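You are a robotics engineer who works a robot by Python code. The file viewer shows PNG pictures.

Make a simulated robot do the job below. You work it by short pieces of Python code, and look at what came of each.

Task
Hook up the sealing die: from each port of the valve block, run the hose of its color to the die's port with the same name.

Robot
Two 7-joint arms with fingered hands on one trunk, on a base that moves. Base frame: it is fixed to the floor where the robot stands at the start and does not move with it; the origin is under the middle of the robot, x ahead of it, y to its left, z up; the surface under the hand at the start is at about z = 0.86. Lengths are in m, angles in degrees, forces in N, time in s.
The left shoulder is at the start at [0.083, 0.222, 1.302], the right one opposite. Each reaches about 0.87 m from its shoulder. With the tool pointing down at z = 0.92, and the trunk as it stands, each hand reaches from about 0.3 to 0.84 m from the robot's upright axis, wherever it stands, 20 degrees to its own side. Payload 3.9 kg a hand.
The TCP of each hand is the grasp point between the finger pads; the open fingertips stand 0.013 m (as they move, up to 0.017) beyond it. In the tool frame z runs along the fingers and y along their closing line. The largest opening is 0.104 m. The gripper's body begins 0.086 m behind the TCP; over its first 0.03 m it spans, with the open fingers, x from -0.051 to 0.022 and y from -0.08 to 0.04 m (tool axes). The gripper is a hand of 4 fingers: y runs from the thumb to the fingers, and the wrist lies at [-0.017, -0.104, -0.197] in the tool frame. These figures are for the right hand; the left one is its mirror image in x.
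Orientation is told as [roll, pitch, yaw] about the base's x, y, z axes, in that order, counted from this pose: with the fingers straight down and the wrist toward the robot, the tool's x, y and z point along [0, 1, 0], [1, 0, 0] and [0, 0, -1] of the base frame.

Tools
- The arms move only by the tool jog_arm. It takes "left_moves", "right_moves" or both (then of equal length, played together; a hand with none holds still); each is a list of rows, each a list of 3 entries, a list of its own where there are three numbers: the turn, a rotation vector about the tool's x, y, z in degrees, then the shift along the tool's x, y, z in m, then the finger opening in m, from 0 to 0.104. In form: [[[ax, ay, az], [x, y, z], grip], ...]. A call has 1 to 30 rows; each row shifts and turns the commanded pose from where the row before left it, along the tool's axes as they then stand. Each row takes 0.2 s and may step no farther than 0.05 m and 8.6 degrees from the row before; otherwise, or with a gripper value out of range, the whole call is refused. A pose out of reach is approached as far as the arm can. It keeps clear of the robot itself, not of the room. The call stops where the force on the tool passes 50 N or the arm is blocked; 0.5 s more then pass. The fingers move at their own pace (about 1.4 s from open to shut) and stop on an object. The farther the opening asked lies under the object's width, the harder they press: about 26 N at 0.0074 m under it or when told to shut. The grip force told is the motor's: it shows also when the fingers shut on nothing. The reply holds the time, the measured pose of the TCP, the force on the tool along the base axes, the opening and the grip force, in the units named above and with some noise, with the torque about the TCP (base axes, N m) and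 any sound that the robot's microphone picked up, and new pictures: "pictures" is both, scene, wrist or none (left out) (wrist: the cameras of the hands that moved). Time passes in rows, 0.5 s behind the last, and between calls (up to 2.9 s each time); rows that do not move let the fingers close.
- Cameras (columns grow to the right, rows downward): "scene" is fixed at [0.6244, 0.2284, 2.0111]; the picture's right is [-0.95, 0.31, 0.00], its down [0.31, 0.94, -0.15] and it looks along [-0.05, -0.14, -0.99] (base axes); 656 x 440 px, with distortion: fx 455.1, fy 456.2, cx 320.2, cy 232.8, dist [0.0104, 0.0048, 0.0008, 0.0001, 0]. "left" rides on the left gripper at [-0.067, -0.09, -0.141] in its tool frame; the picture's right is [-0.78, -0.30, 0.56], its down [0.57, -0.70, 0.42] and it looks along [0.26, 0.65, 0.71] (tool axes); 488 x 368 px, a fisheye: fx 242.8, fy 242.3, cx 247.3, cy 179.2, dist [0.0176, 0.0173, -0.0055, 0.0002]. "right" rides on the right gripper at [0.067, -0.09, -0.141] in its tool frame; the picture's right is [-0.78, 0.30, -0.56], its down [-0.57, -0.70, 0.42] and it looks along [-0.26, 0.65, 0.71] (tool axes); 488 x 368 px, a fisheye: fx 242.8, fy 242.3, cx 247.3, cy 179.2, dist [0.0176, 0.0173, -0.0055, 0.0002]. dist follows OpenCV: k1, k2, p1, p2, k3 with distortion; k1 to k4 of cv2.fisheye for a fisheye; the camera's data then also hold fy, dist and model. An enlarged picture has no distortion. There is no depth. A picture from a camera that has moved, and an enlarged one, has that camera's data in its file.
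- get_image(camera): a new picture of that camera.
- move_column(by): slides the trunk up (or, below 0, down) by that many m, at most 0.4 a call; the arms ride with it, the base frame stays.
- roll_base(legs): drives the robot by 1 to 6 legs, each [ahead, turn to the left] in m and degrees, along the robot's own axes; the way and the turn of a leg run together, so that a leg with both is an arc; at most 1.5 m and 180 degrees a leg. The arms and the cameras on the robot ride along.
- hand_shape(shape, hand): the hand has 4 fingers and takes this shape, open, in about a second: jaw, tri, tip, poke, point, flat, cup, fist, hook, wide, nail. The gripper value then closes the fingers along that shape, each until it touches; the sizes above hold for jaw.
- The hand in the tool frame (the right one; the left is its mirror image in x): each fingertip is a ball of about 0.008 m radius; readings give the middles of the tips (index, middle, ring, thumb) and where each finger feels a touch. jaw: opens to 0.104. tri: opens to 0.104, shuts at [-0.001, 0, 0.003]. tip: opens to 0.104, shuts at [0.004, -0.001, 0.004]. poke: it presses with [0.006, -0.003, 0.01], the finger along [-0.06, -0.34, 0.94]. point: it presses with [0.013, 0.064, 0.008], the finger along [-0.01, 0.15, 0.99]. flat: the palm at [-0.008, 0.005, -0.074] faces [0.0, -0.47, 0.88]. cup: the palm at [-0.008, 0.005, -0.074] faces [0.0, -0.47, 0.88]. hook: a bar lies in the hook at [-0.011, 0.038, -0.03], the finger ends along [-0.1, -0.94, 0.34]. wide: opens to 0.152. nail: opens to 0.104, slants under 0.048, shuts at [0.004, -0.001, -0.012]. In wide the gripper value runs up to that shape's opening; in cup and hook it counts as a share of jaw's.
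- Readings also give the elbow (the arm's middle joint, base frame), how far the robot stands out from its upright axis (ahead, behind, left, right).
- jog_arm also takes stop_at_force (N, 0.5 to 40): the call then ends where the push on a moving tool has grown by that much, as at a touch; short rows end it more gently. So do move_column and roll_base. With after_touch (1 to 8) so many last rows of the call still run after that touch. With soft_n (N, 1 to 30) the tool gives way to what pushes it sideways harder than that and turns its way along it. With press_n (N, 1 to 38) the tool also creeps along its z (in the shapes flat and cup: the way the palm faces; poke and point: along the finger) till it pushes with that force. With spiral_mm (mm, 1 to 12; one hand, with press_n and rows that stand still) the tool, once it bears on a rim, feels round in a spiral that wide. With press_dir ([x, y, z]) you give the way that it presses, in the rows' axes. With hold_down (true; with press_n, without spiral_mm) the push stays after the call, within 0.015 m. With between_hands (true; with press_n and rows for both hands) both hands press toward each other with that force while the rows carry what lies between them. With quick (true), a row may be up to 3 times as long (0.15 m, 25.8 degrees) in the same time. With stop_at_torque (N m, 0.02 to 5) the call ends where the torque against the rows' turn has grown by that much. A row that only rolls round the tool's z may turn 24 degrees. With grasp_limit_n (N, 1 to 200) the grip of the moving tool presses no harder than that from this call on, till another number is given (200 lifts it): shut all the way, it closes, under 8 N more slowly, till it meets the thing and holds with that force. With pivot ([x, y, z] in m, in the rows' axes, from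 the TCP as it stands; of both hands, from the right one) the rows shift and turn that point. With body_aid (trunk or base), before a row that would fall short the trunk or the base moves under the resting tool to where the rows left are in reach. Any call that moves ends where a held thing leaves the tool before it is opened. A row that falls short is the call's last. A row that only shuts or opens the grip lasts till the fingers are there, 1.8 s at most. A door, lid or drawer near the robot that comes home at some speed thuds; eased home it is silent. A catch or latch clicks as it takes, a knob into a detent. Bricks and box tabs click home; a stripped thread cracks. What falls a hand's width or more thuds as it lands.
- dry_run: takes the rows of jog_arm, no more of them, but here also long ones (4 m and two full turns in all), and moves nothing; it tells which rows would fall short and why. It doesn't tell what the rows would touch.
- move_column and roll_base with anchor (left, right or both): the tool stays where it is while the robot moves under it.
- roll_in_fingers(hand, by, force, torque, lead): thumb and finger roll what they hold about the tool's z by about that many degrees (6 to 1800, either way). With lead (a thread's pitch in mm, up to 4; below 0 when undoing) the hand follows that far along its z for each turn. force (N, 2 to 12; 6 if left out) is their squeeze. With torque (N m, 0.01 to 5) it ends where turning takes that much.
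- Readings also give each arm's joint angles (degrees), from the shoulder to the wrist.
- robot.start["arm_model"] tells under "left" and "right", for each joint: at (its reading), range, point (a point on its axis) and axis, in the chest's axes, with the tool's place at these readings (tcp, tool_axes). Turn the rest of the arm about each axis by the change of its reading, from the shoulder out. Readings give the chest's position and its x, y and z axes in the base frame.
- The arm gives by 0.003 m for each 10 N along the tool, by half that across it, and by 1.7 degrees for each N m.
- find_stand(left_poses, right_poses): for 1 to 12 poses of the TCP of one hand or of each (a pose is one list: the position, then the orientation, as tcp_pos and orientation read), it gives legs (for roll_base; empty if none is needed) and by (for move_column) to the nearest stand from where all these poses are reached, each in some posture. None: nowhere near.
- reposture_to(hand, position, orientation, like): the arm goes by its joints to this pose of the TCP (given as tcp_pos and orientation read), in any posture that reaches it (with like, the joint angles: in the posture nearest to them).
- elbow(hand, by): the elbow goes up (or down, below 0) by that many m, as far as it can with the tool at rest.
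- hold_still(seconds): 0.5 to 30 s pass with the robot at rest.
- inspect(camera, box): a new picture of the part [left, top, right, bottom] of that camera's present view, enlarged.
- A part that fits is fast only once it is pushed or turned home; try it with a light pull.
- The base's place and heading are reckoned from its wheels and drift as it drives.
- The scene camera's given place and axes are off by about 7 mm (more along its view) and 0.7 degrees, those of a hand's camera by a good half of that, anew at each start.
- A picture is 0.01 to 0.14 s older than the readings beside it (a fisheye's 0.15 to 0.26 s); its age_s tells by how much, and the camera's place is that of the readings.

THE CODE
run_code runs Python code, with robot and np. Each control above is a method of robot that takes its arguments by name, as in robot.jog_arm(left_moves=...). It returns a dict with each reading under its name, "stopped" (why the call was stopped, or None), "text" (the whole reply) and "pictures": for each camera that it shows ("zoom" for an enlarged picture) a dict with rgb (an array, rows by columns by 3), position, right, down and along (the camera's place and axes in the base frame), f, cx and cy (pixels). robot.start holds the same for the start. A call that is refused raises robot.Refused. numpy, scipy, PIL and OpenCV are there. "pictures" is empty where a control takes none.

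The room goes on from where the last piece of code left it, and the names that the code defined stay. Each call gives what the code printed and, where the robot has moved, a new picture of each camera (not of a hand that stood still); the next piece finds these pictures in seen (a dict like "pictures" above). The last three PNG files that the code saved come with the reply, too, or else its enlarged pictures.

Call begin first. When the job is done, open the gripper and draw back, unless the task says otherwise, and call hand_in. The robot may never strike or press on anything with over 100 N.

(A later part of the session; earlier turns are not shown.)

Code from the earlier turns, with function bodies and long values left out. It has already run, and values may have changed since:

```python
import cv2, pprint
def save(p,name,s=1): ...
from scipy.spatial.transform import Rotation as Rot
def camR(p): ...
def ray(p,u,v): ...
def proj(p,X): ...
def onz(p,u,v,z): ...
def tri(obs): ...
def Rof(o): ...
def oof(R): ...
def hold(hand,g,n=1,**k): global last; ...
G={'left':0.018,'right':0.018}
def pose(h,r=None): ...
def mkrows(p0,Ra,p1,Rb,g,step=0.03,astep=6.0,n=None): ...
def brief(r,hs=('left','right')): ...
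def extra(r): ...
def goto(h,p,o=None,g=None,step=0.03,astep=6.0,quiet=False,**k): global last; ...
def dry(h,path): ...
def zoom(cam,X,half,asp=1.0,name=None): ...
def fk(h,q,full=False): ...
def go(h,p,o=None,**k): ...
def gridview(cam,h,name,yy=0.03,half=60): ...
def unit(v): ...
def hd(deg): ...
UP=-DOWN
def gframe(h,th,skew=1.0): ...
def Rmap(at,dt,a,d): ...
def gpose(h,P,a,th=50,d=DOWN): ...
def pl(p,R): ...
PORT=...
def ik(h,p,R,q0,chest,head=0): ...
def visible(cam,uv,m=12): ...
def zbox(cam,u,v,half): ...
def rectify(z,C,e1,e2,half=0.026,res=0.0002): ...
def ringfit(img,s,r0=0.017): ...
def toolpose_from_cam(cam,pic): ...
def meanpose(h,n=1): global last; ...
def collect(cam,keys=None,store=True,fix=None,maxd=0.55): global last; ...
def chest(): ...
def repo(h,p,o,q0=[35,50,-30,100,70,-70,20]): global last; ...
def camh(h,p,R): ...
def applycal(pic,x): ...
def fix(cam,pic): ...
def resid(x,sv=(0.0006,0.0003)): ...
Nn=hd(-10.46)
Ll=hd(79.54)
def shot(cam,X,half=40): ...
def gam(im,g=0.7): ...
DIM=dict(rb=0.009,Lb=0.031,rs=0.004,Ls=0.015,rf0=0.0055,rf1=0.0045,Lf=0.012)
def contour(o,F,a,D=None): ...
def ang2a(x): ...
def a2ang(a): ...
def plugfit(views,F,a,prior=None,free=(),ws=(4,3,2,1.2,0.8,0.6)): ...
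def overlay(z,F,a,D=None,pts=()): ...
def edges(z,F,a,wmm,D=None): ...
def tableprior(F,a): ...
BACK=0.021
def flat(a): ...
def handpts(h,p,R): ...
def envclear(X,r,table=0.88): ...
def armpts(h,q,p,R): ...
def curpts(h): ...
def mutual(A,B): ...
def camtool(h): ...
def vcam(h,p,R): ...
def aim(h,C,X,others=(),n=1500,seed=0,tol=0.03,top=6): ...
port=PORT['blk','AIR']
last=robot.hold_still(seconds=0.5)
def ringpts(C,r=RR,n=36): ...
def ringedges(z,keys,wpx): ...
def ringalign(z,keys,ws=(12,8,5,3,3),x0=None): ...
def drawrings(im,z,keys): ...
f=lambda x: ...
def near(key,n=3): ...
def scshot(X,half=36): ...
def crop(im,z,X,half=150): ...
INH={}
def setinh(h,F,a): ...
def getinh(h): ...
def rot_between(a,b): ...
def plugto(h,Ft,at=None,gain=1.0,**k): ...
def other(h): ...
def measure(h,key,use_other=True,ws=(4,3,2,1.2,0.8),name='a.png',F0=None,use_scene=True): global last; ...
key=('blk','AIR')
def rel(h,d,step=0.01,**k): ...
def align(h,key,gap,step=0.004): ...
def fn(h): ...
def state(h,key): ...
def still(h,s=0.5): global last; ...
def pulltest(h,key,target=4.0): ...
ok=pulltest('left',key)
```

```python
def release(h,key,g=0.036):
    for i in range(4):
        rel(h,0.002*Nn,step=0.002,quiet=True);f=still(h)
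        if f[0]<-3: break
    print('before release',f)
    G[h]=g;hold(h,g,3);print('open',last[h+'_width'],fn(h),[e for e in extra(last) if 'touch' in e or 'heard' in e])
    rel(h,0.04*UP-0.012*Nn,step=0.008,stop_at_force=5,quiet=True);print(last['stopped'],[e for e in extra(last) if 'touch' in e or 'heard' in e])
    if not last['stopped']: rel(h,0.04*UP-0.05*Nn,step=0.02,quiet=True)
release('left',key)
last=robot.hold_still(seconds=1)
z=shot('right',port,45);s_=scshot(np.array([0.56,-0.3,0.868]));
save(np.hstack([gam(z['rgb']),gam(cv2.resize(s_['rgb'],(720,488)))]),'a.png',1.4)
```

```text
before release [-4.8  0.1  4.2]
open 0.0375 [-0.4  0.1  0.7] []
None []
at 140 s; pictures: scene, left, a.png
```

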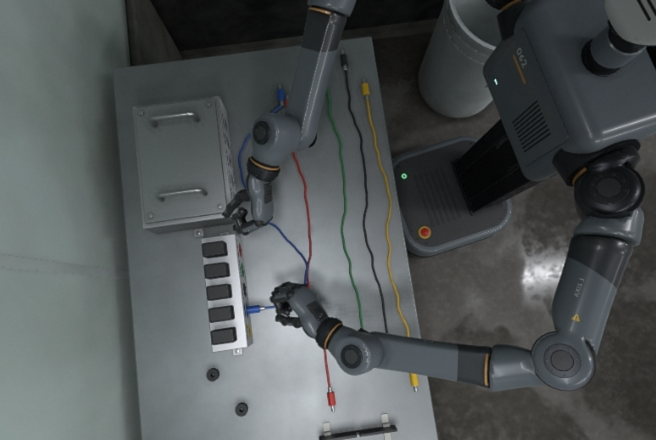

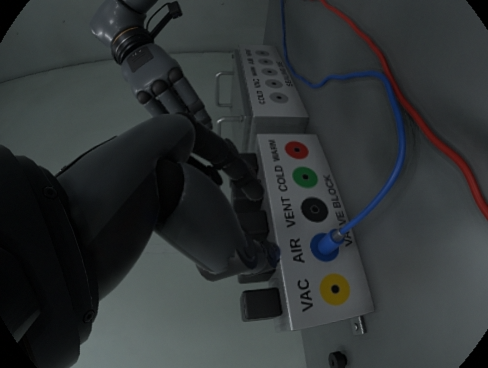

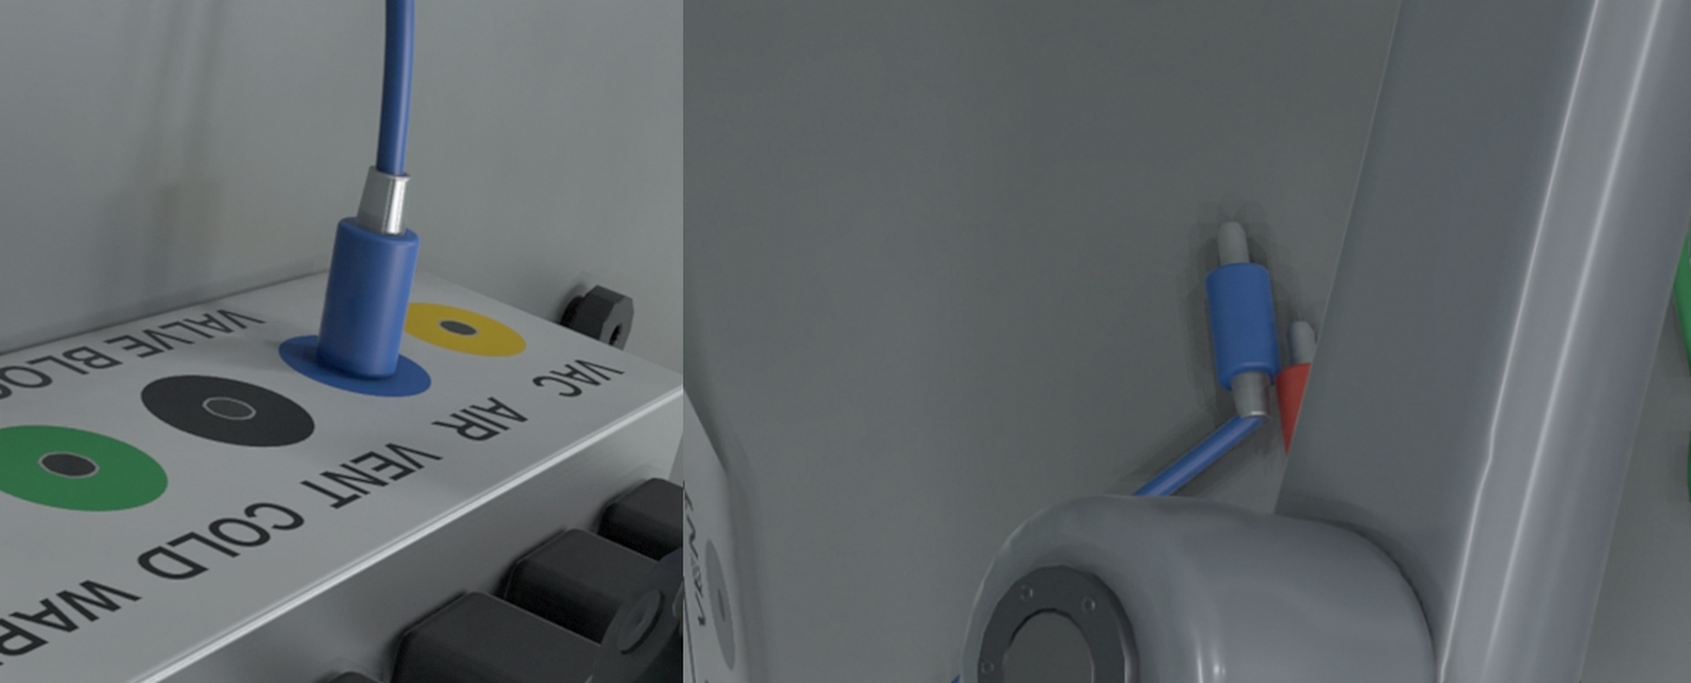

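```python
go('left',[0.62,0.3,1.04],[25,-10,-50])
go('right',[0.66,-0.08,1.06],[-40,0,70])
print(dry('right',[([0.58,-0.36,0.99],[-15,-10,-5])]))
go('right',[0.58,-0.36,0.99],[-15,-10,-5]);print(last['right_elbow'])
last=robot.hold_still(seconds=0.5)
Xg=np.array([0.56,-0.31,0.868])
v1=shot('right',Xg,50);s_=scshot(Xg)
save(np.hstack([gam(v1['rgb']),gam(cv2.resize(s_['rgb'],(720,488)))]),'a.png',1.4)
```

```text
left [0.6204 0.3009 1.0396] [25.1, -10.2, -50.2] F [-0.4, -0.9, 0.0] w 0.0374 gf 0.0 q [119.6, 90.8, -146.5, 110.4, 8.3, 1.3, 65.0]
["left joints allow a turn about the tool's z of: [330.0, -150.0]"]
right [ 0.6603 -0.0807  1.0605] [-39.9, -0.2, 70.1] F [0.0, 0.4, -0.5] w 0.0176 gf 0.0 q [83.9, 65.9, -88.7, 113.3, 44.3, -36.0, 10.3]
["right joints allow a turn about the tool's z of: [170.0, -190.0]"]
every row is in reach
right fingertips at the last pose, as now bent (base frame): [[0.596, -0.355, 0.985], [0.567, -0.357, 1.034], [0.56, -0.373, 1.046], [0.562, -0.359, 0.982]]
right [ 0.5806 -0.3617  0.9884] [-14.8, -10.3, -5.2] F [0.2, -0.5, -0.4] w 0.0176 gf 0.1 q [54.0, 94.1, -76.3, 124.1, 27.0, -55.1, 76.0]
["right joints allow a turn about the tool's z of: [110.0, -220.0]"]
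[0.168, -0.4986, 1.2671]
at 148 s; pictures: scene, right, left, a.png
```

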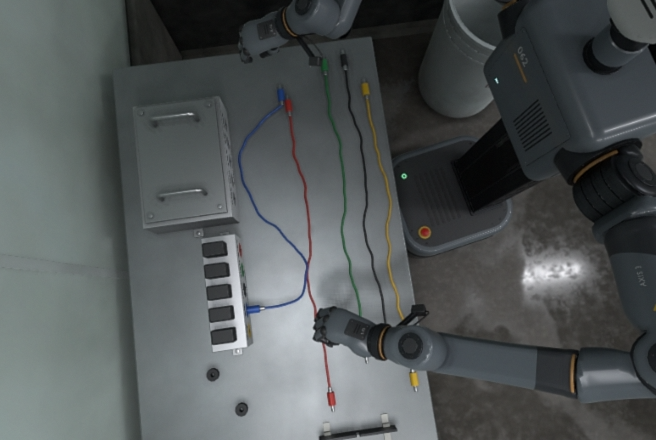

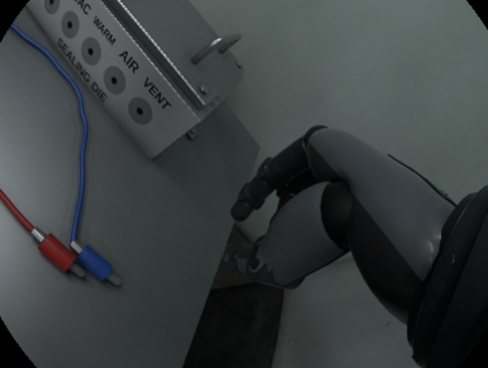

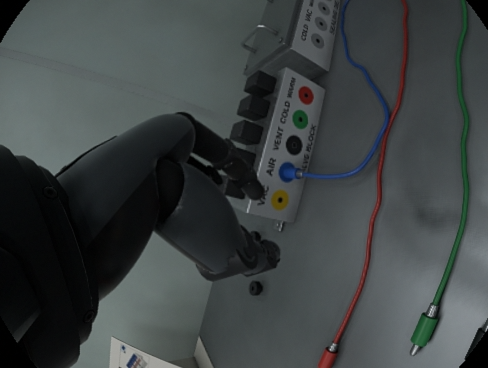

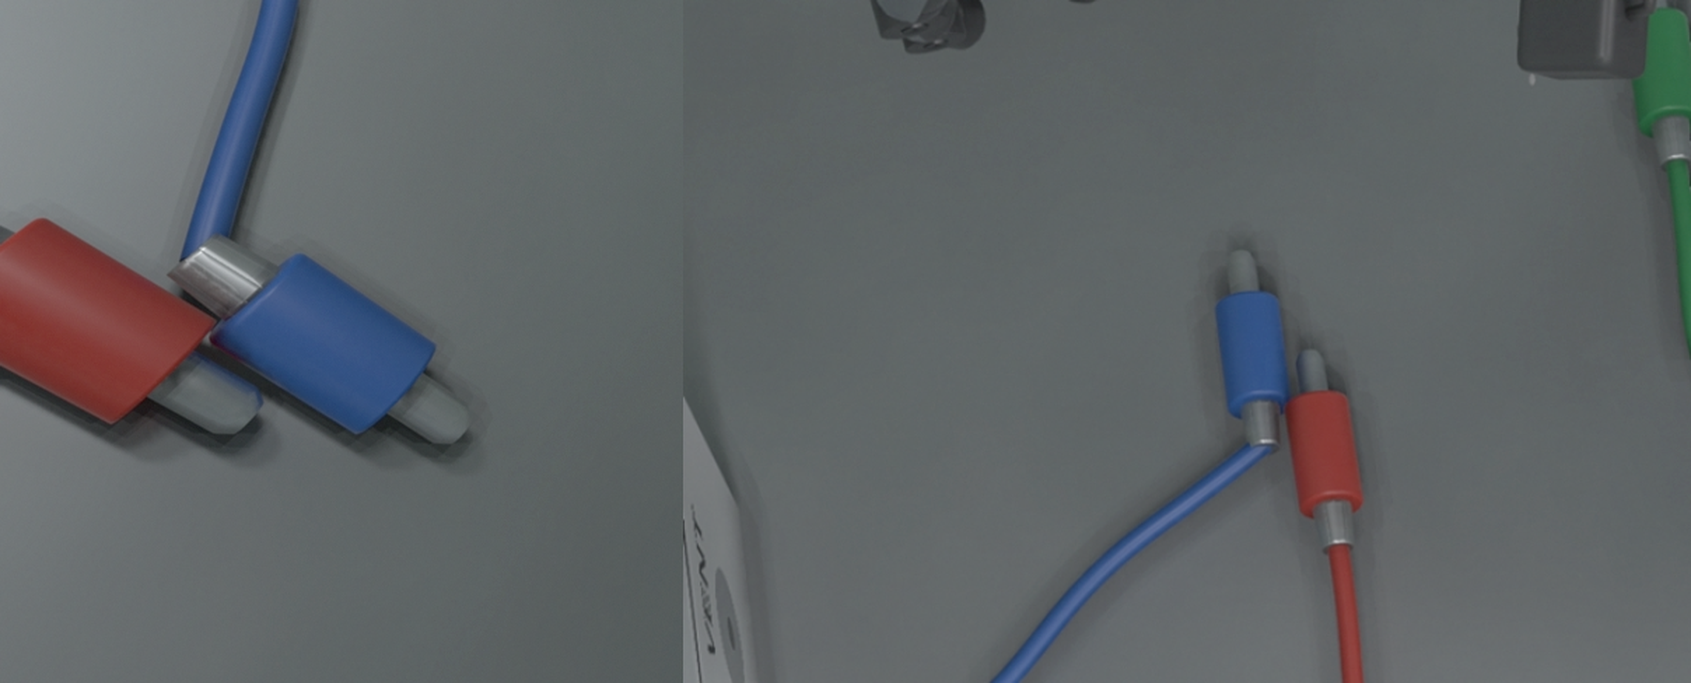

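```python
ZT=0.869
def tprior(F,a): return np.array([(F[2]-ZT)/0.001,a[2]/0.01])
def from_px(z,front,rear):
    A=onz(z,*front,ZT);B=onz(z,*rear,ZT);a=unit(A-B);return (A+B)/2+a*DIM['Lb']/2,a
def show(views,fits,name='a.png',span=0.05,size=450):
    ims=[]
    for z in views:
        im=None;F,a=fits[0];zz=dict(z)
        im=gam(z['rgb']).copy()
        for F_,a_ in fits:
            for u,v in proj(z,contour(z['position'],F_,a_)[0]): cv2.circle(im,(int(round(u)),int(round(v))),1,(255,0,255),-1)
        hh=int(z['f']/((F-z['position'])@z['along'])*span)
        ims.append(cv2.resize(crop(im,z,F-0.015*a,hh),(size,size),interpolation=cv2.INTER_CUBIC))
    save(np.hstack(ims),name)
k=444/488/1.4
cv=lambda u,v:((u-683/1.0)*k,v*k)
Fb,ab=from_px(s_,cv(1247,296),cv(1259,407));Fr,ar=from_px(s_,cv(1317,395),cv(1331,507))
Fb,ab,_,i1=plugfit([s_,v1],Fb,ab,prior=tprior);Fr,ar,_,i2=plugfit([s_,v1],Fr,ar,prior=tprior)
print(Fb,np.degrees(a2ang(ab)),i1,Fr,np.degrees(a2ang(ar)),i2)
show([s_,v1],[(Fb,ab),(Fr,ar)])
p,R=gpose('right',Fb-0.007*ab,flat(ab),8);print(p,oof(R));print(dry('right',[(p+0.05*UP,R),(p,R)]))
```

```text
[ 0.5439 -0.3166  0.8684] [-100.8163    0.1374] [0.53, 0.68] [ 0.5347 -0.2828  0.8686] [-99.1367  -0.0645] [0.64, 0.42]
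[ 0.5442 -0.3127  0.8724] [ -7.8243  -3.4414 -22.9305]
every row is in reach
right fingertips at the last pose, as now bent (base frame): [[0.56, -0.31, 0.868], [0.534, -0.312, 0.919], [0.524, -0.327, 0.929], [0.526, -0.304, 0.868]]
at 148 s; pictures: scene, a.png
```

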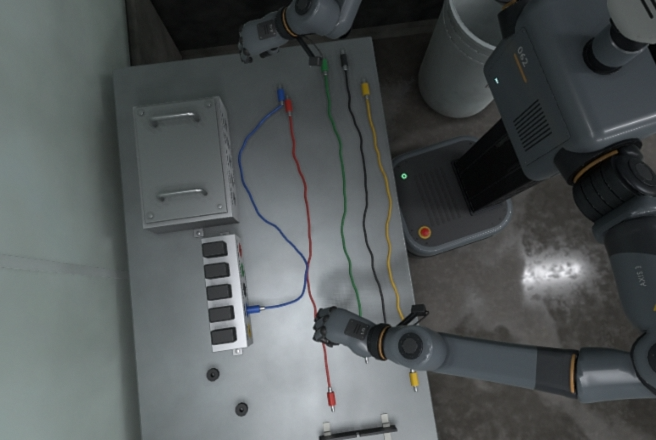

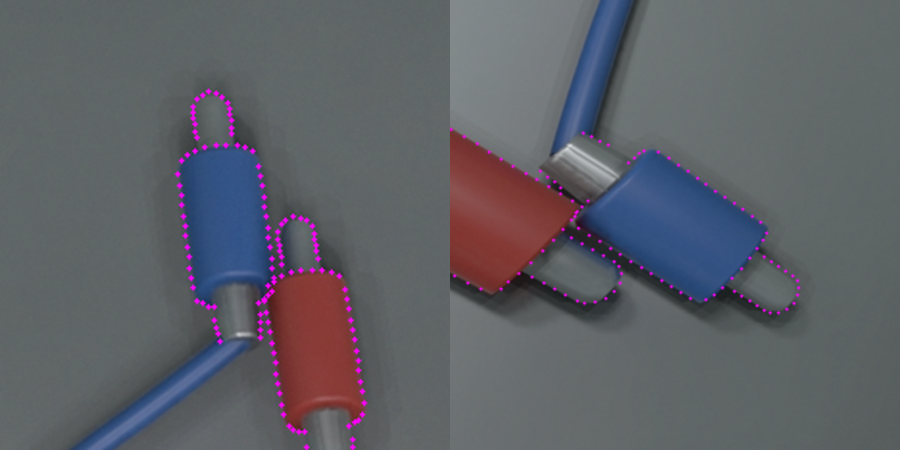

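```python
p,R=gpose('right',Fb-0.006*ab,flat(ab),8)
go('right',p+0.04*UP,R,g=0.034)
goto('right',p+0.012*UP,R,step=0.01,stop_at_force=3)
goto('right',p-0.004*UP,R,step=0.002,stop_at_force=2.5)
rel('right',0.001*UP,quiet=True)
G['right']=0.0;hold('right',0.0,3,grasp_limit_n=10);brief(last,['right']);print(extra(last))
rel('right',0.012*UP,step=0.004)
setinh('right',Fb+0.012*UP,flat(ab))
plugto('right',np.array([0.606,-0.345,0.881]),hd(-78),step=0.01,astep=4)
rel('right',-0.014*UP,step=0.002,stop_at_force=2)
G['right']=0.04;hold('right',0.04,3,grasp_limit_n=200)
rel('right',0.07*UP,step=0.015)
```

```text
right [ 0.5413 -0.3115  0.9119] [-7.9, -3.2, -23.2] F [0.6, 0.1, -0.2] w 0.0331 gf 0.1 q [49.4, 82.5, -77.0, 124.4, 28.3, -71.2, 94.7]
["right joints allow a turn about the tool's z of: [90.0, -240.0]"]
right [ 0.5435 -0.3147  0.8838] [-8.0, -3.2, -22.7] F [-0.5, -0.3, -0.1] w 0.0333 gf 0.1 q [47.2, 79.7, -78.2, 120.8, 24.7, -69.1, 95.5]
["right joints allow a turn about the tool's z of: [90.0, -60.0]"]
right [ 0.5447 -0.3133  0.8734] [-7.6, -3.5, -22.6] F [0.8, 0.1, 1.2] w 0.0331 gf 0.1 q [46.6, 78.8, -79.4, 119.4, 22.6, -67.7, 97.1]
STOPPED stopped in row 7 (right hand): the force on the tool changed by as much as was asked; the commanded pose now lies on the row's line, as far along as the tool got
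['right_touch: [-, -, -, [0.0041, -0.03, 0.0128]]', "right joints allow a turn about the tool's z of: [90.0, -60.0]", "stopped in row 7 (right hand): the force on the tool changed by as much as was asked; the commanded pose now lies on the row's line, as far along as the tool got"]
right [ 0.5443 -0.3128  0.8762] [-7.5, -3.6, -22.6] F [0.6, -0.8, 0.1] w 0.0112 gf 9.7 q [46.5, 78.9, -79.4, 119.7, 22.6, -67.9, 97.1]
['left_mean force: [-0.14, -0.15, 0.06]', 'right_mean force: [-0.06, 0.11, 0.06]', 'right_touch: [[0.0061, 0.0059, 0.0051], -, -, [0.0004, -0.012, 0.0039]]', "right joints allow a turn about the tool's z of: [90.0, -60.0]"]
right [ 0.545  -0.314   0.8882] [-7.5, -3.6, -22.6] F [0.0, -0.1, -1.8] w 0.0112 gf 10.3 q [47.1, 80.1, -78.5, 121.0, 24.1, -68.5, 96.3]
['right_touch: [[0.0056, 0.0069, 0.0054], -, -, [0.0007, -0.0108, 0.0034]]', "right joints allow a turn about the tool's z of: [90.0, -60.0]"]
right [ 0.6071 -0.3414  0.8876] [-7.5, -3.4, -0.1] F [-0.5, -0.8, -0.5] w 0.0116 gf 10.5 q [49.8, 81.1, -79.0, 107.9, 29.7, -41.7, 71.0]
['right_touch: [[0.0055, 0.0059, 0.0055], -, -, [0.0019, -0.0113, 0.0045]]', "right joints allow a turn about the tool's z of: [130.0, -30.0]"]
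right [ 0.606  -0.3411  0.8753] [-7.5, -3.7, -0.1] F [0.4, -0.2, 0.4] w 0.0113 gf 10.0 q [48.4, 79.8, -78.9, 106.5, 27.7, -41.2, 72.1]
STOPPED stopped in row 7 (right hand): the force on the tool changed by as much as was asked; the commanded pose now lies on the row's line, as far along as the tool got
['right_touch: [[0.0054, 0.0064, 0.0048], -, -, [0.0021, -0.0107, 0.0047]]', "right joints allow a turn about the tool's z of: [130.0, -30.0]", "stopped in row 7 (right hand): the force on the tool changed by as much as was asked; the commanded pose now lies on the row's line, as far along as the tool got"]
right [ 0.6064 -0.3429  0.9465] [-7.5, -3.7, -0.2] F [-0.1, 0.1, 0.3] w 0.0392 gf 0.0 q [53.8, 86.5, -75.9, 113.8, 38.5, -45.6, 65.6]
["right joints allow a turn about the tool's z of: [130.0, -200.0]"]
at 163 s; pictures: scene, right
```

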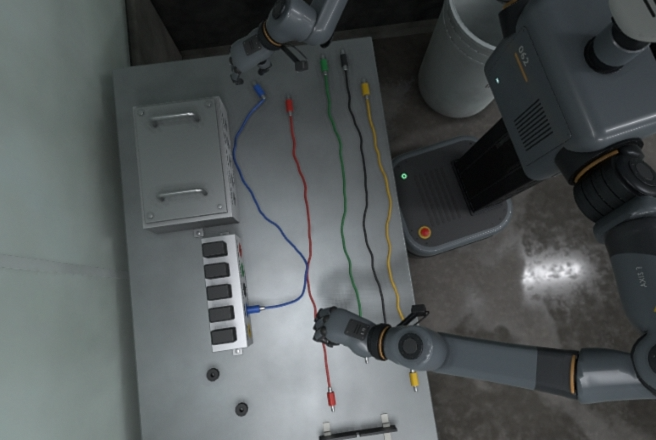

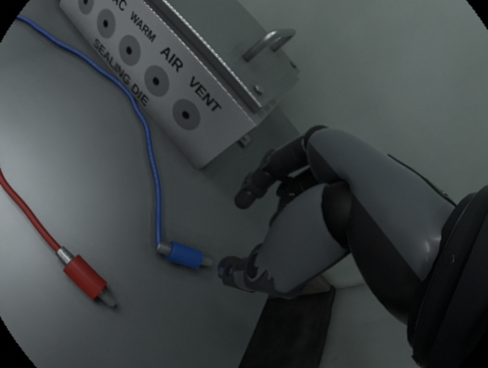

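```python
print('INH left',INH['left'],gframe('left',50))
def locate(h,F,a,name='a.png',ws=(6,4,3,2,1.2,0.8),use_scene=True):
    global last
    last=robot.hold_still(seconds=0.5);views=[]
    if use_scene: views.append(scshot(F-0.015*a))
    if h: views.append(shot(h,F-0.015*a,50))
    F,a,_,inl=plugfit(views,F,a,prior=tprior,ws=ws);print('plug',F,np.degrees(a2ang(a)).round(1),inl)
    if name: show(views,[(F,a)],name)
    return F,flat(a)
F,a=locate('right',np.array([0.606,-0.345,ZT]),hd(-78))
TH=48
p,R=gpose('right',F-BACK*a,a,TH);key=('die','AIR');port=PORT[key]
path=[(p+0.07*UP,R),(p,R),(p+0.1*UP,R),gpose('right',port-0.2*Nn+0.06*UP,Nn,TH),gpose('right',port-0.02*Nn,Nn,TH)]
print(dry('right',path))
```

```text
INH left (array([0.007 , 0.0006, 0.0238]), array([0.6464, 0.1274, 0.7523])) (array([0.6276, 0.1155, 0.7699]), array([-0.748 , -0.1848,  0.6375]), array([-0.0037, -0.0005,  0.0035]))
plug [ 0.6007 -0.3448  0.871 ] [-74.7  -0.3] [0.59, 0.59]
every row is in reach
right fingertips at the last pose, as now bent (base frame): [[0.698, -0.176, 0.903], [0.664, -0.205, 0.945], [0.669, -0.214, 0.963], [0.686, -0.231, 0.9]]
at 164 s; pictures: scene, a.png
```

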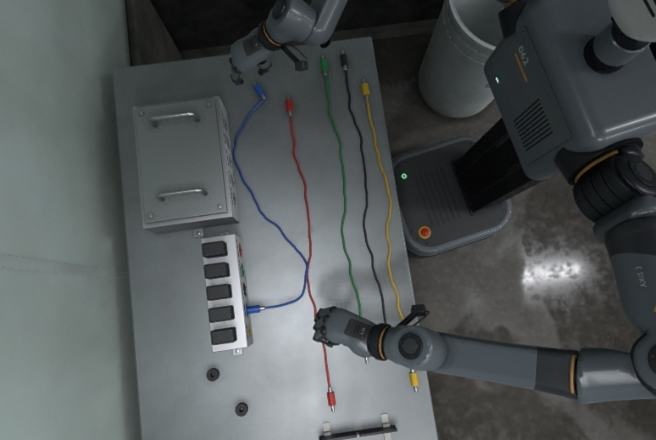

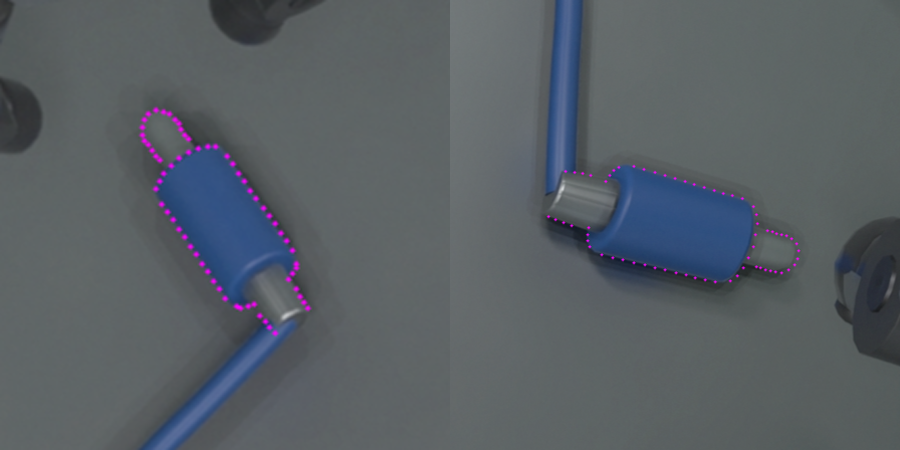

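```python
def approach(h,F,a,th=None,g=0.04,name='a.png'):
    global last
    th=th or TH
    p,R=gpose(h,F-BACK*a,a,th)
    go(h,p+0.08*UP,R,g=g,quiet=True);A=curpts(h);print('elbow',last[h+'_elbow'],'q',last[h+'_joint angles'])
    go(h,p+0.03*UP,R,step=0.015,quiet=True,stop_at_force=4);assert not last['stopped'],last['stopped']
    last=robot.hold_still(seconds=0.5)
    v=shot(h,F-0.015*a,50)
    F2,a2,_,inl=plugfit([v],F,a,prior=lambda F_,a_:np.r_[a_[2]/0.01,(F_-F)/0.0015,(a_-a)/0.05],ws=(3,2,1.2,0.8))
    print('refit',F2,(F2-F)*1e3,np.degrees(a2ang(a2)).round(1),inl,'elbow',last[h+'_elbow'])
    show([v],[(F2,a2)],name)
    return F2,flat(a2)
def grab(h,F,a,th=None):
    global last
    th=th or TH
    p,R=gpose(h,F-BACK*a,a,th)
    goto(h,p+0.013*UP,R,step=0.01,quiet=True,stop_at_force=3);assert not last['stopped'],last['text']
    goto(h,p-0.006*UP,R,step=0.002,stop_at_force=3,quiet=True)
    pp,RR=pose(h);tips=[pp+RR@np.array(last[h+'_fingertips'][i]) for i in (0,3)]
    print('touch at',(pp-p)*1e3,'tips above axis',[round((t[2]-F[2])*1e3,1) for t in tips],[e for e in extra(last) if 'touch' in e],last[h+'_ft_force'])
    assert (pp-p)[2]<0.006,'stopped high'
    G[h]=0.02;hold(h,0.02,1);G[h]=0.0;hold(h,0.0,3)
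    print('closed',last[h+'_width'],last[h+'_grip_force'],[e for e in extra(last) if 'touch' in e])
    setinh(h,F,a)
    rel(h,0.04*UP,step=0.008,quiet=True)
    print('lifted',last[h+'_width'],last[h+'_grip_force'],last[h+'_ft_force'],[e for e in extra(last) if 'touch' in e],last['stopped'])
F,a=approach('right',F,a)
```

```text
elbow [0.2402, -0.4626, 1.1985] q [55.3, 72.7, -85.8, 116.4, 3.2, -80.9, 63.2]
refit [ 0.6014 -0.3476  0.8696] [ 0.6528 -2.8068 -1.4165] [-74.3  -0.4] [0.7] elbow [0.2487, -0.454, 1.1727]
at 168 s; pictures: scene, right, a.png
```

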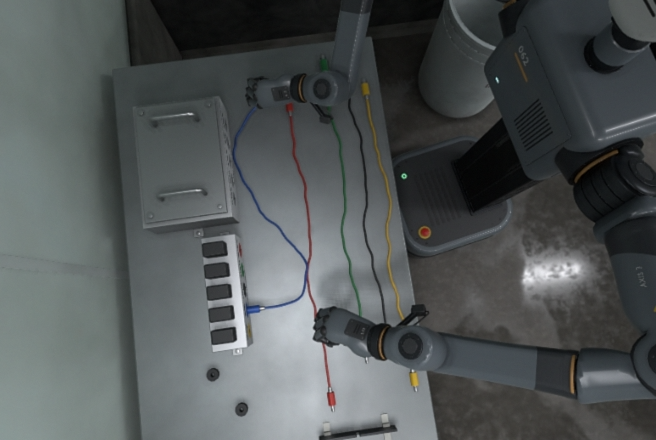

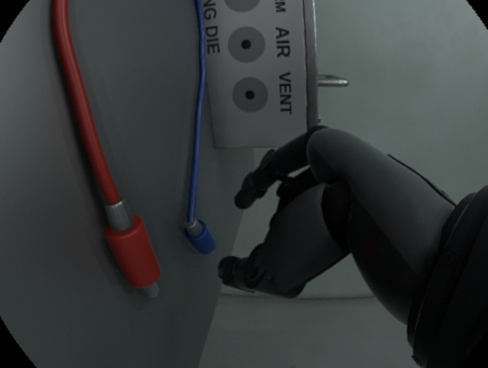

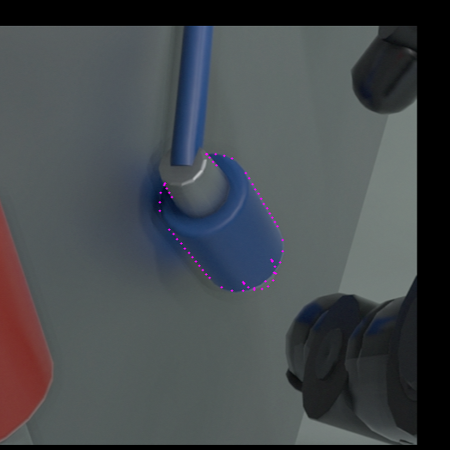

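```python
grab('right',F-0.0008*a,a)
last=robot.hold_still(seconds=0.5)
v=shot('right',pose('right')[0],50);F,a=getinh('right');F,a,_,inl=plugfit([v],F,a,prior=lambda F_,a_,F=F,a=a:np.r_[(F_-F)/0.002,(a_-a)/0.08],ws=(3,2,1.2,0.8));print(F,np.degrees(a2ang(a)),inl);setinh('right',F,a)
show([v,scshot(F)],[(F,a)],span=0.035)
```

```text
touch at [ 1.0726 -0.8799  2.6408] tips above axis [np.float64(3.8), np.float64(1.2)] ['right_touch: [-, -, -, [0.0026, -0.0308, 0.013]]'] [0.9, -0.4, 3.4]
closed 0.0119 15.0 ['right_touch: [[0.0061, 0.0082, 0.0039], -, -, [-0.0027, -0.0079, 0.0024]]']
lifted 0.0126 18.2 [-1.4, -0.5, -0.1] ['right_touch: [[0.0054, 0.0079, 0.0032], -, -, [0.0009, -0.01, 0.003]]'] None
[ 0.6042 -0.3478  0.9074] [-71.492   -1.5911] [0.65]
at 177 s; pictures: scene, right, a.png
```

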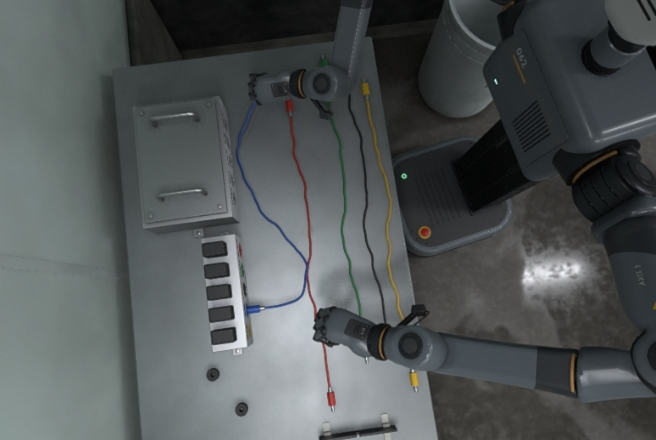

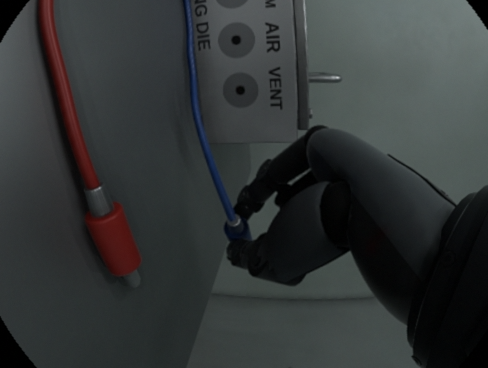

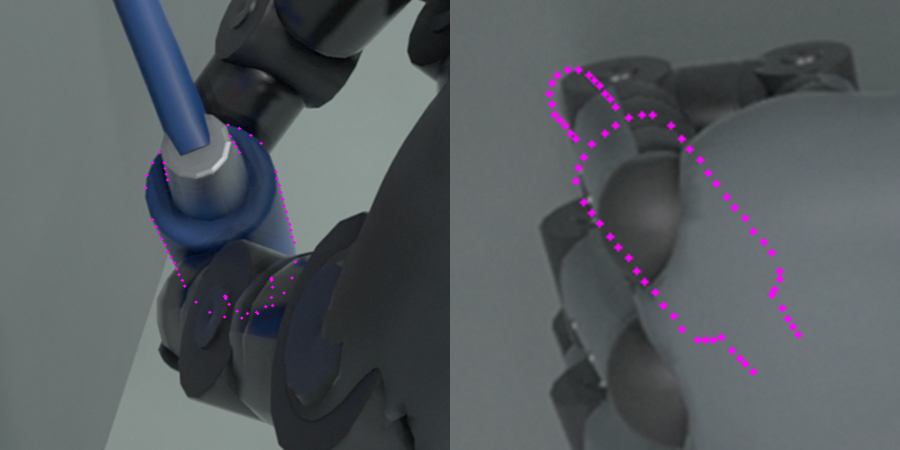

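```python
def W(n,l,z): return n*Nn+l*Ll+z*UP
def ppose(h,Ft,at):
    p,R=pose(h);F,a=getinh(h)
    dh=np.arctan2(at[1],at[0])-np.arctan2(a[1],a[0]);Q=Rot.from_euler('z',dh).as_matrix();Q=rot_between(Q@a,at)@Q
    R2=Q@R;return Ft-R2@INH[h][0],R2
def carry(h,wps,step=0.02,astep=5):
    path=[ppose(h,Ft,at) for Ft,at in wps]
    t=dry(h,path)
    if not t.startswith('every row'): raise RuntimeError(t)
    for p,R in path:
        goto(h,p,R,step=step,astep=astep,quiet=True)
        print(np.array(last[h+'_tcp_pos']),'w',last[h+'_width'],'gf',last[h+'_grip_force'],last[h+'_ft_force'],'q',np.round(last[h+'_joint angles']),last['stopped'],[e for e in extra(last) if 'heard' in e or 'reach' in e])
        if last['stopped']: raise RuntimeError(last['stopped'])
carry('right',[(W(0.62,-0.21,1.06),hd(-60)),(W(0.54,-0.12,1.07),Nn),(W(0.55,-0.078,0.97),Nn),(port-0.08*Nn+0.005*UP,Nn)])
```

```text
Traceback (most recent call last):
  File "code46", line 15, in <module>
    carry('right',[(W(0.62,-0.21,1.06),hd(-60)),(W(0.54,-0.12,1.07),Nn),(W(0.55,-0.078,0.97),Nn),(port-0.08*Nn+0.005*UP,Nn)])
    ~~~~~^^^^^^^^^^^^^^^^^^^^^^^^^^^^^^^^^^^^^^^^^^^^^^^^^^^^^^^^^^^^^^^^^^^^^^^^^^^^^^^^^^^^^^^^^^^^^^^^^^^^^^^^^^^^^^^^^^^^
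  File "code46", line 10, in carry
    if not t.startswith('every row'): raise RuntimeError(t)
                                      ^^^^^^^^^^^^^^^^^^^^^
RuntimeError: right hand would fall short: row 2 (row 2: joint 3, 4 at its end (1 is at the shoulder); short by 0.04 m and 15.0 degrees; another posture of the arm reaches the last pose; with body_aid the robot looks for a place from which the rows are in reach)
right fingertips at the last pose, as now bent (base frame): [[0.614, -0.178, 0.908], [0.574, -0.189, 0.959], [0.579, -0.196, 0.977], [0.609, -0.205, 0.911]]
at 177 s; pictures: scene
```

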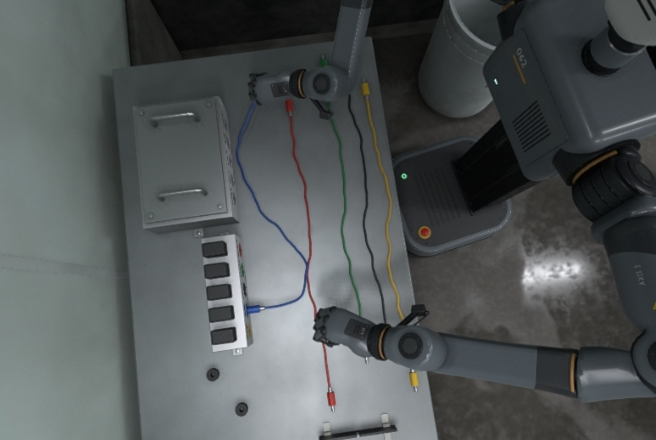

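```python
last=robot.elbow(hand='right',by=-0.08);brief(last,['right']);print(last['right_elbow'])
carry('right',[(W(0.62,-0.2,1.02),hd(-60)),(W(0.58,-0.12,1.02),hd(-25)),(W(0.58,-0.078,0.95),Nn),(port-0.08*Nn+0.005*UP,Nn)])
```

```text
right [ 0.596  -0.3282  0.9151] [-47.4, -10.3, 8.7] F [0.5, 0.1, -0.3] w 0.0114 gf 26.1 q [30.1, 62.5, -60.1, 110.0, -8.9, -78.2, 50.5]
[0.2023, -0.4577, 1.1008]
[ 0.5604 -0.2909  1.0278] w 0.0114 gf 26.5 [-0.3, 1.0, 0.2] q [ 30.  75. -52. 132.  -0. -80.  41.] None []
[ 0.5295 -0.2143  1.0259] w 0.0114 gf 26.2 [-0.1, 0.0, -1.0] q [ 20.  91. -48. 140.  -9. -41.  40.] None []
[ 0.5333 -0.1802  0.9561] w 0.0114 gf 25.7 [-0.4, 1.1, -0.3] q [ 16.  81. -52. 128. -21. -23.  35.] None []
[ 0.6114 -0.1914  0.9164] w 0.0114 gf 26.1 [0.0, 1.0, 0.4] q [ 25.  69. -57. 109. -18. -15.  32.] None []
at 185 s; pictures: scene, right
```

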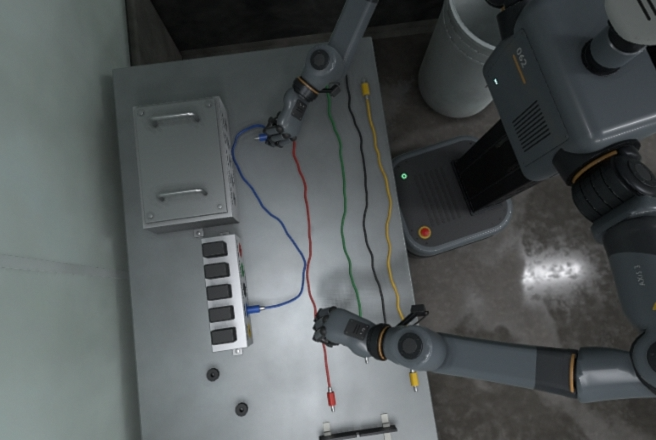

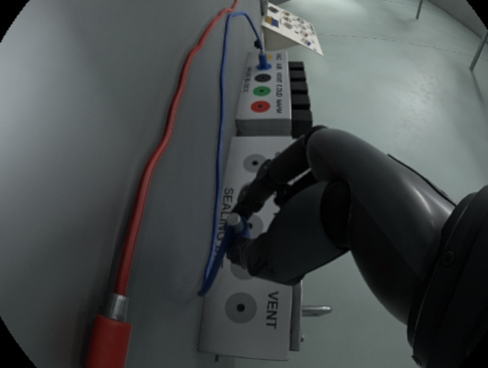

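```python
carry('right',[(W(0.54,-0.16,0.97),Nn),(W(0.52,-0.255,0.99),Nn)])
rel('right',-0.03*Ll,step=0.005,stop_at_force=2)
```

```text
[ 0.481  -0.2513  0.9757] w 0.0114 gf 25.9 [-0.1, -0.5, 0.0] q [-28.  85.  -9. 131. -31.  -8.  43.] None []
[ 0.4429 -0.3446  0.9967] w 0.0114 gf 26.0 [0.1, 0.1, -0.6] q [-57.  74.  22. 128. -30.  13.  38.] None []
right [ 0.4387 -0.3736  0.9963] [-49.3, -10.8, 70.0] F [0.7, 0.0, -0.7] w 0.0114 gf 25.7 q [-58.5, 71.4, 25.5, 124.3, -29.2, 18.3, 37.2]
['right_touch: [[0.0073, 0.0072, 0.0043], -, -, [0.0012, -0.0085, 0.0034]]', "right joints allow a turn about the tool's z of: [90.0, -240.0]"]
at 191 s; pictures: scene, right
```

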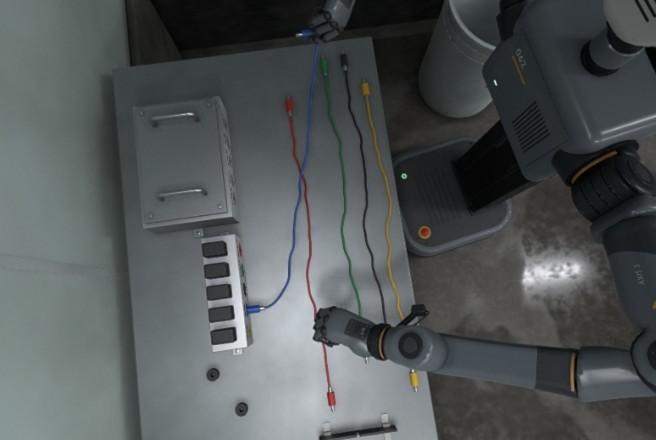

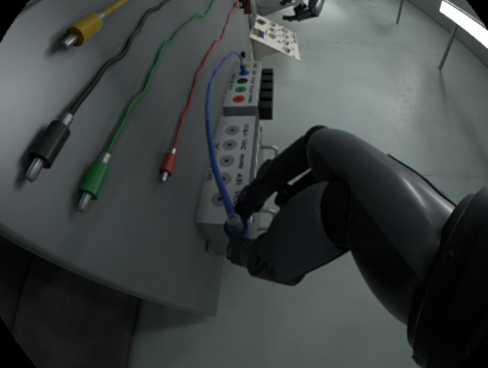

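```python
carry('right',[(W(0.60,-0.245,0.96),Nn),(W(0.66,-0.18,0.935),Nn),(W(0.665,-0.078,0.91),Nn)],step=0.015)
```

```text
[ 0.5229 -0.3479  0.967 ] w 0.0115 gf 26.5 [0.3, -0.8, -0.6] q [-28.  82.  -2. 115. -25.  10.  38.] None []
[ 0.5957 -0.2924  0.9409] w 0.0113 gf 25.5 [0.7, -0.2, -0.4] q [  8.  80. -37. 107. -25.   1.  41.] None []
[ 0.6197 -0.1966  0.9192] w 0.0113 gf 26.1 [-0.1, 0.0, -0.4] q [ 30.  72. -62. 106. -28. -13.  45.] None []
at 196 s; pictures: scene, right
```

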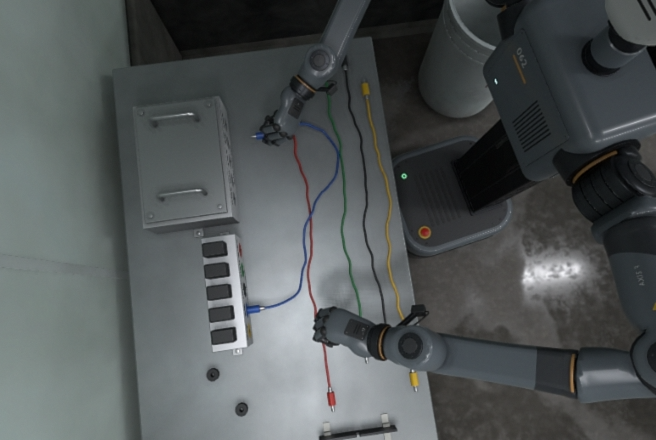

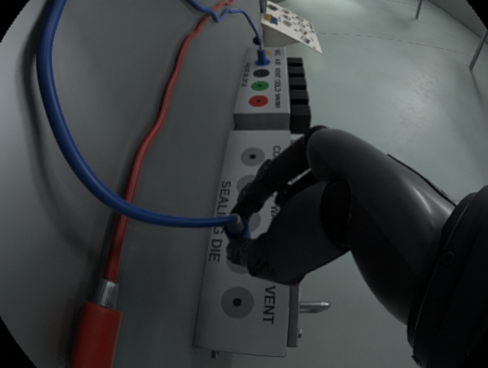

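```python
go('left',[0.62,0.32,1.1],[25,-10,-50])
repo('left',[0.62,0.32,1.1],[25,-10,-50],q0=[35,55,-25,100,70,-60,-20])
pv,Rv=aim('left',port-0.13*Nn+0.33*Ll+0.17*UP,port-0.04*Nn,[curpts('right')],tol=0.045)
print(dry('left',[(pv,Rv)]))
```

```text
left [0.6192 0.3187 1.0996] [25.1, -9.6, -49.7] F [0.1, -0.3, 0.1] w 0.0374 gf 0.0 q [127.5, 95.1, -144.7, 100.9, -34.7, 17.7, 108.6]
['right_touch: [[0.0066, 0.0088, 0.0042], -, -, [0.0011, -0.0081, 0.002]]', "left joints allow a turn about the tool's z of: [320.0, -10.0]"]
ik [ 22.  78. -11. 116.  75. -52. -19.] 0.0 28 elbow [0.1602 0.4965 1.1767]
left [0.6209 0.3202 1.0984] [24.9, -10.1, -50.1] F [-0.2, -0.3, 0.6] w 0.0374 gf 0.0 q [22.2, 77.5, -11.3, 116.0, 74.3, -52.2, -18.7]
aim [ 0.7295 -0.0078  1.0219] [ 13. -35. -92.] [ 63.  17. -15.  45.  98. -72. -81.] marg 40 clear 0.048
every row is in reach
left fingertips at the last pose, as now bent (base frame): [[0.721, -0.03, 1.031], [0.731, 0.022, 1.059], [0.748, 0.031, 1.068], [0.73, 0.014, 1.006]]
at 202 s; pictures: scene, left
```

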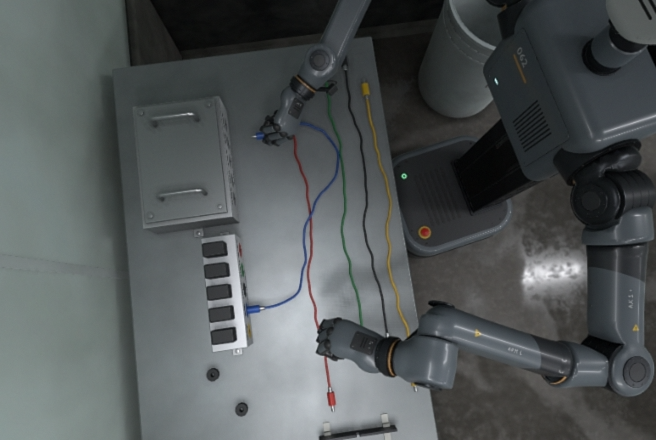

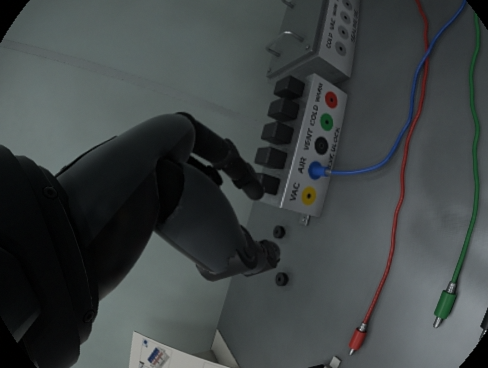

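```python
go('left',pv,Rv,g=0.018)
F,a,V=measure('right',key,ws=(5,4,3,2,1.2,0.8))
```

```text
left [ 0.7297 -0.0075  1.021 ] [13.0, -34.5, -92.0] F [-0.5, 0.2, 0.5] w 0.0168 gf 0.0 q [64.5, 20.4, -22.8, 44.1, 105.9, -68.7, -81.9]
['right_touch: [[0.0069, 0.0089, 0.0032], -, -, [0.001, -0.0082, 0.0033]]', "left joints allow a turn about the tool's z of: [10.0, -40.0]"]
rings [(104, array([-0.1,  0. ])), (108, array([-1.4, -0.2]))] inl [0.29, 0.41, 0.52]
tip n -57.1 l -4.2 z 10.0 mm | face n -73.1 | yaw -1.0 pitch -0.1 gf 26.2 w 0.0113
at 205 s; pictures: scene, left, a.png
```

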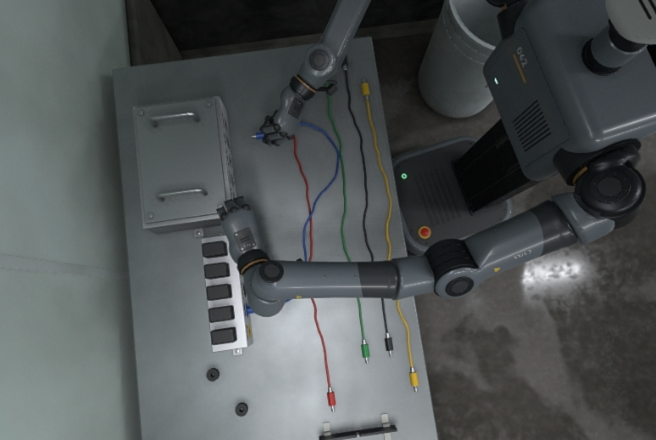

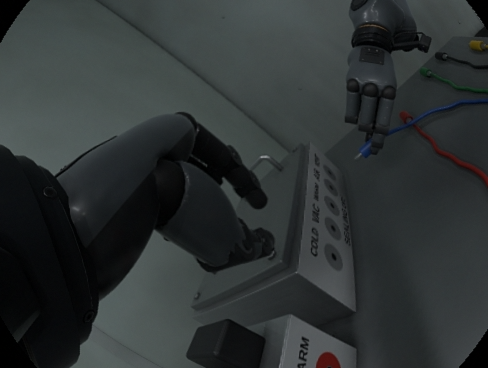

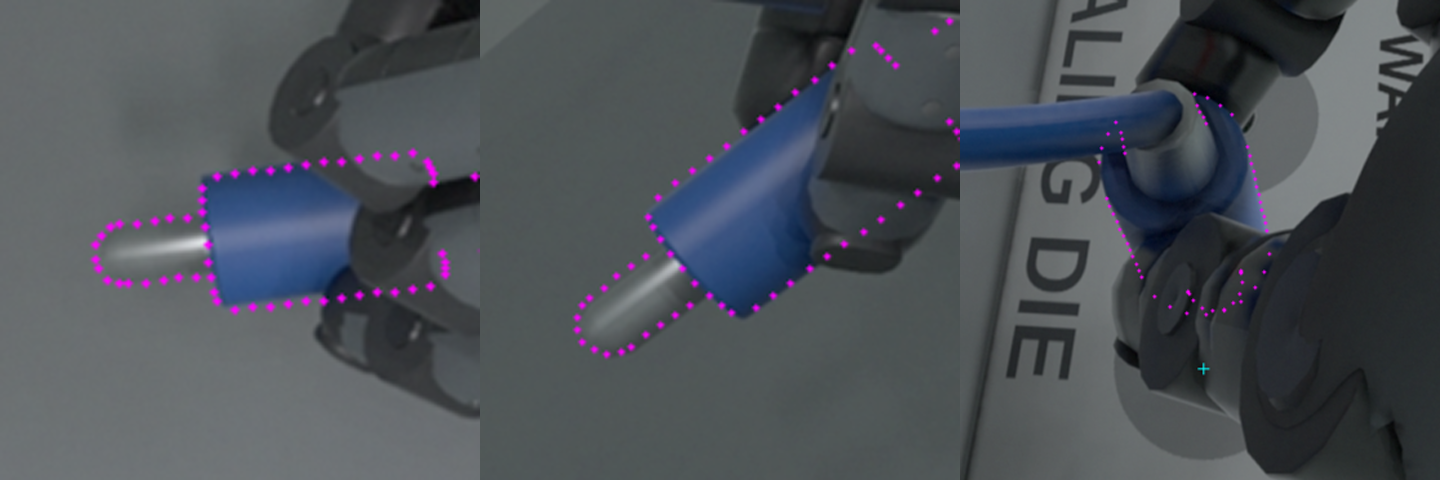

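```python
def measure(h,key,use_other=True,ws=(4,3,2,1.2,0.8),name='a.png',F0=None,use_scene=True,own=True):
    global last
    last=robot.hold_still(seconds=0.5)
    F,a=F0 if F0 else getinh(h);port=PORT[key];X=(F+port)/2 if np.linalg.norm(F-port)<0.09 else F;views=[];info=[]
    if use_scene:
        z,n_,sh=ringalign(scshot(X),near(key),ws=(5,3,3));views.append(z);info.append((n_,sh.round(1)))
    if use_other:
        z,n_,sh=ringalign(shot(other(h),X,45),near(key));views.append(z);info.append((n_,sh.round(1)))
    if own:
        z=shot(h,pose(h)[0],50)
        zw=shot(h,port,110);zw2,n_,sh=ringalign(zw,near(key,5),ws=(8,6,4,3,3));info.append((n_,sh.round(1)))
        if n_>=30 and np.linalg.norm(sh)<3.5:
            for k_ in ('position','right','down','along'): z[k_]=zw2[k_]
        views.append(z)
    F0_,a0_=F,a
    pr=lambda F,a:np.r_[(F-F0_)/0.005,(a-a0_)/0.15]
    F,a,_,inl=plugfit(views,F,a,ws=ws,prior=pr);setinh(h,F,a)
    T=F+DIM['Ls']*a-port
    print('rings',info,'inl',inl)
    print('tip n %.1f l %.1f z %.1f mm | face n %.1f | yaw %.1f pitch %.1f'%(T@Nn*1e3,T@Ll*1e3,T[2]*1e3,(F-port)@Nn*1e3,np.degrees(np.arcsin(a@Ll)),np.degrees(np.arcsin(a[2]))),'gf',last[h+'_grip_force'],'w',last[h+'_width'])
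    ims=[]
    for z in views:
        hh=int(z['f']/np.linalg.norm(F-z['position'])*0.034);im=overlay(z,F,a,pts=[port])
        ims.append(cv2.resize(crop(im,z,F-0.004*a,hh),(480,480),interpolation=cv2.INTER_CUBIC))
    if name: save(np.hstack(ims),name)
    return F,a,views
def servo(h,key,**k):
    port=PORT[key]
    plugto(h,port-0.026*Nn,Nn,step=0.012,stop_at_force=4,quiet=True);assert not last['stopped'],last['text']
    F,a,V=measure(h,key,**k)
    if np.degrees(np.arccos(a@Nn))>2.5:
        plugto(h,port-0.024*Nn,Nn,step=0.004,astep=3,stop_at_force=4,quiet=True);F,a,V=measure(h,key,**k)
    for i in range(4):
        T=F+DIM['Ls']*a-port;e=T-Nn*(T@Nn)
        if np.linalg.norm(e)<0.0007 and T@Nn>-0.0045: return True
        rel(h,-e*0.7+Nn*max(0.0003,-(T@Nn)-0.0035),step=0.003,stop_at_force=4,quiet=True)
        F,a,V=measure(h,key,ws=(2,1.2,0.8),**k)
    T=F+DIM['Ls']*a-port;e=T-Nn*(T@Nn);return np.linalg.norm(e)<0.001
print(servo('right',key))
```

```text
rings [(105, array([-0.1,  0. ])), (108, array([-1.4, -0.3])), (126, array([-0.1, -1.5]))] inl [0.3, 0.45, 0.48]
tip n -11.3 l 0.1 z -1.3 mm | face n -27.3 | yaw 0.9 pitch -0.1 gf 25.6 w 0.0112
rings [(104, array([-0.1,  0.1])), (107, array([-1.4, -0.3])), (131, array([ 1.3, -0.4]))] inl [0.29, 0.45, 0.47]
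tip n -3.8 l -0.3 z 0.3 mm | face n -19.8 | yaw 0.7 pitch -0.4 gf 25.6 w 0.0112
True
at 209 s; pictures: scene, right, a.png
```

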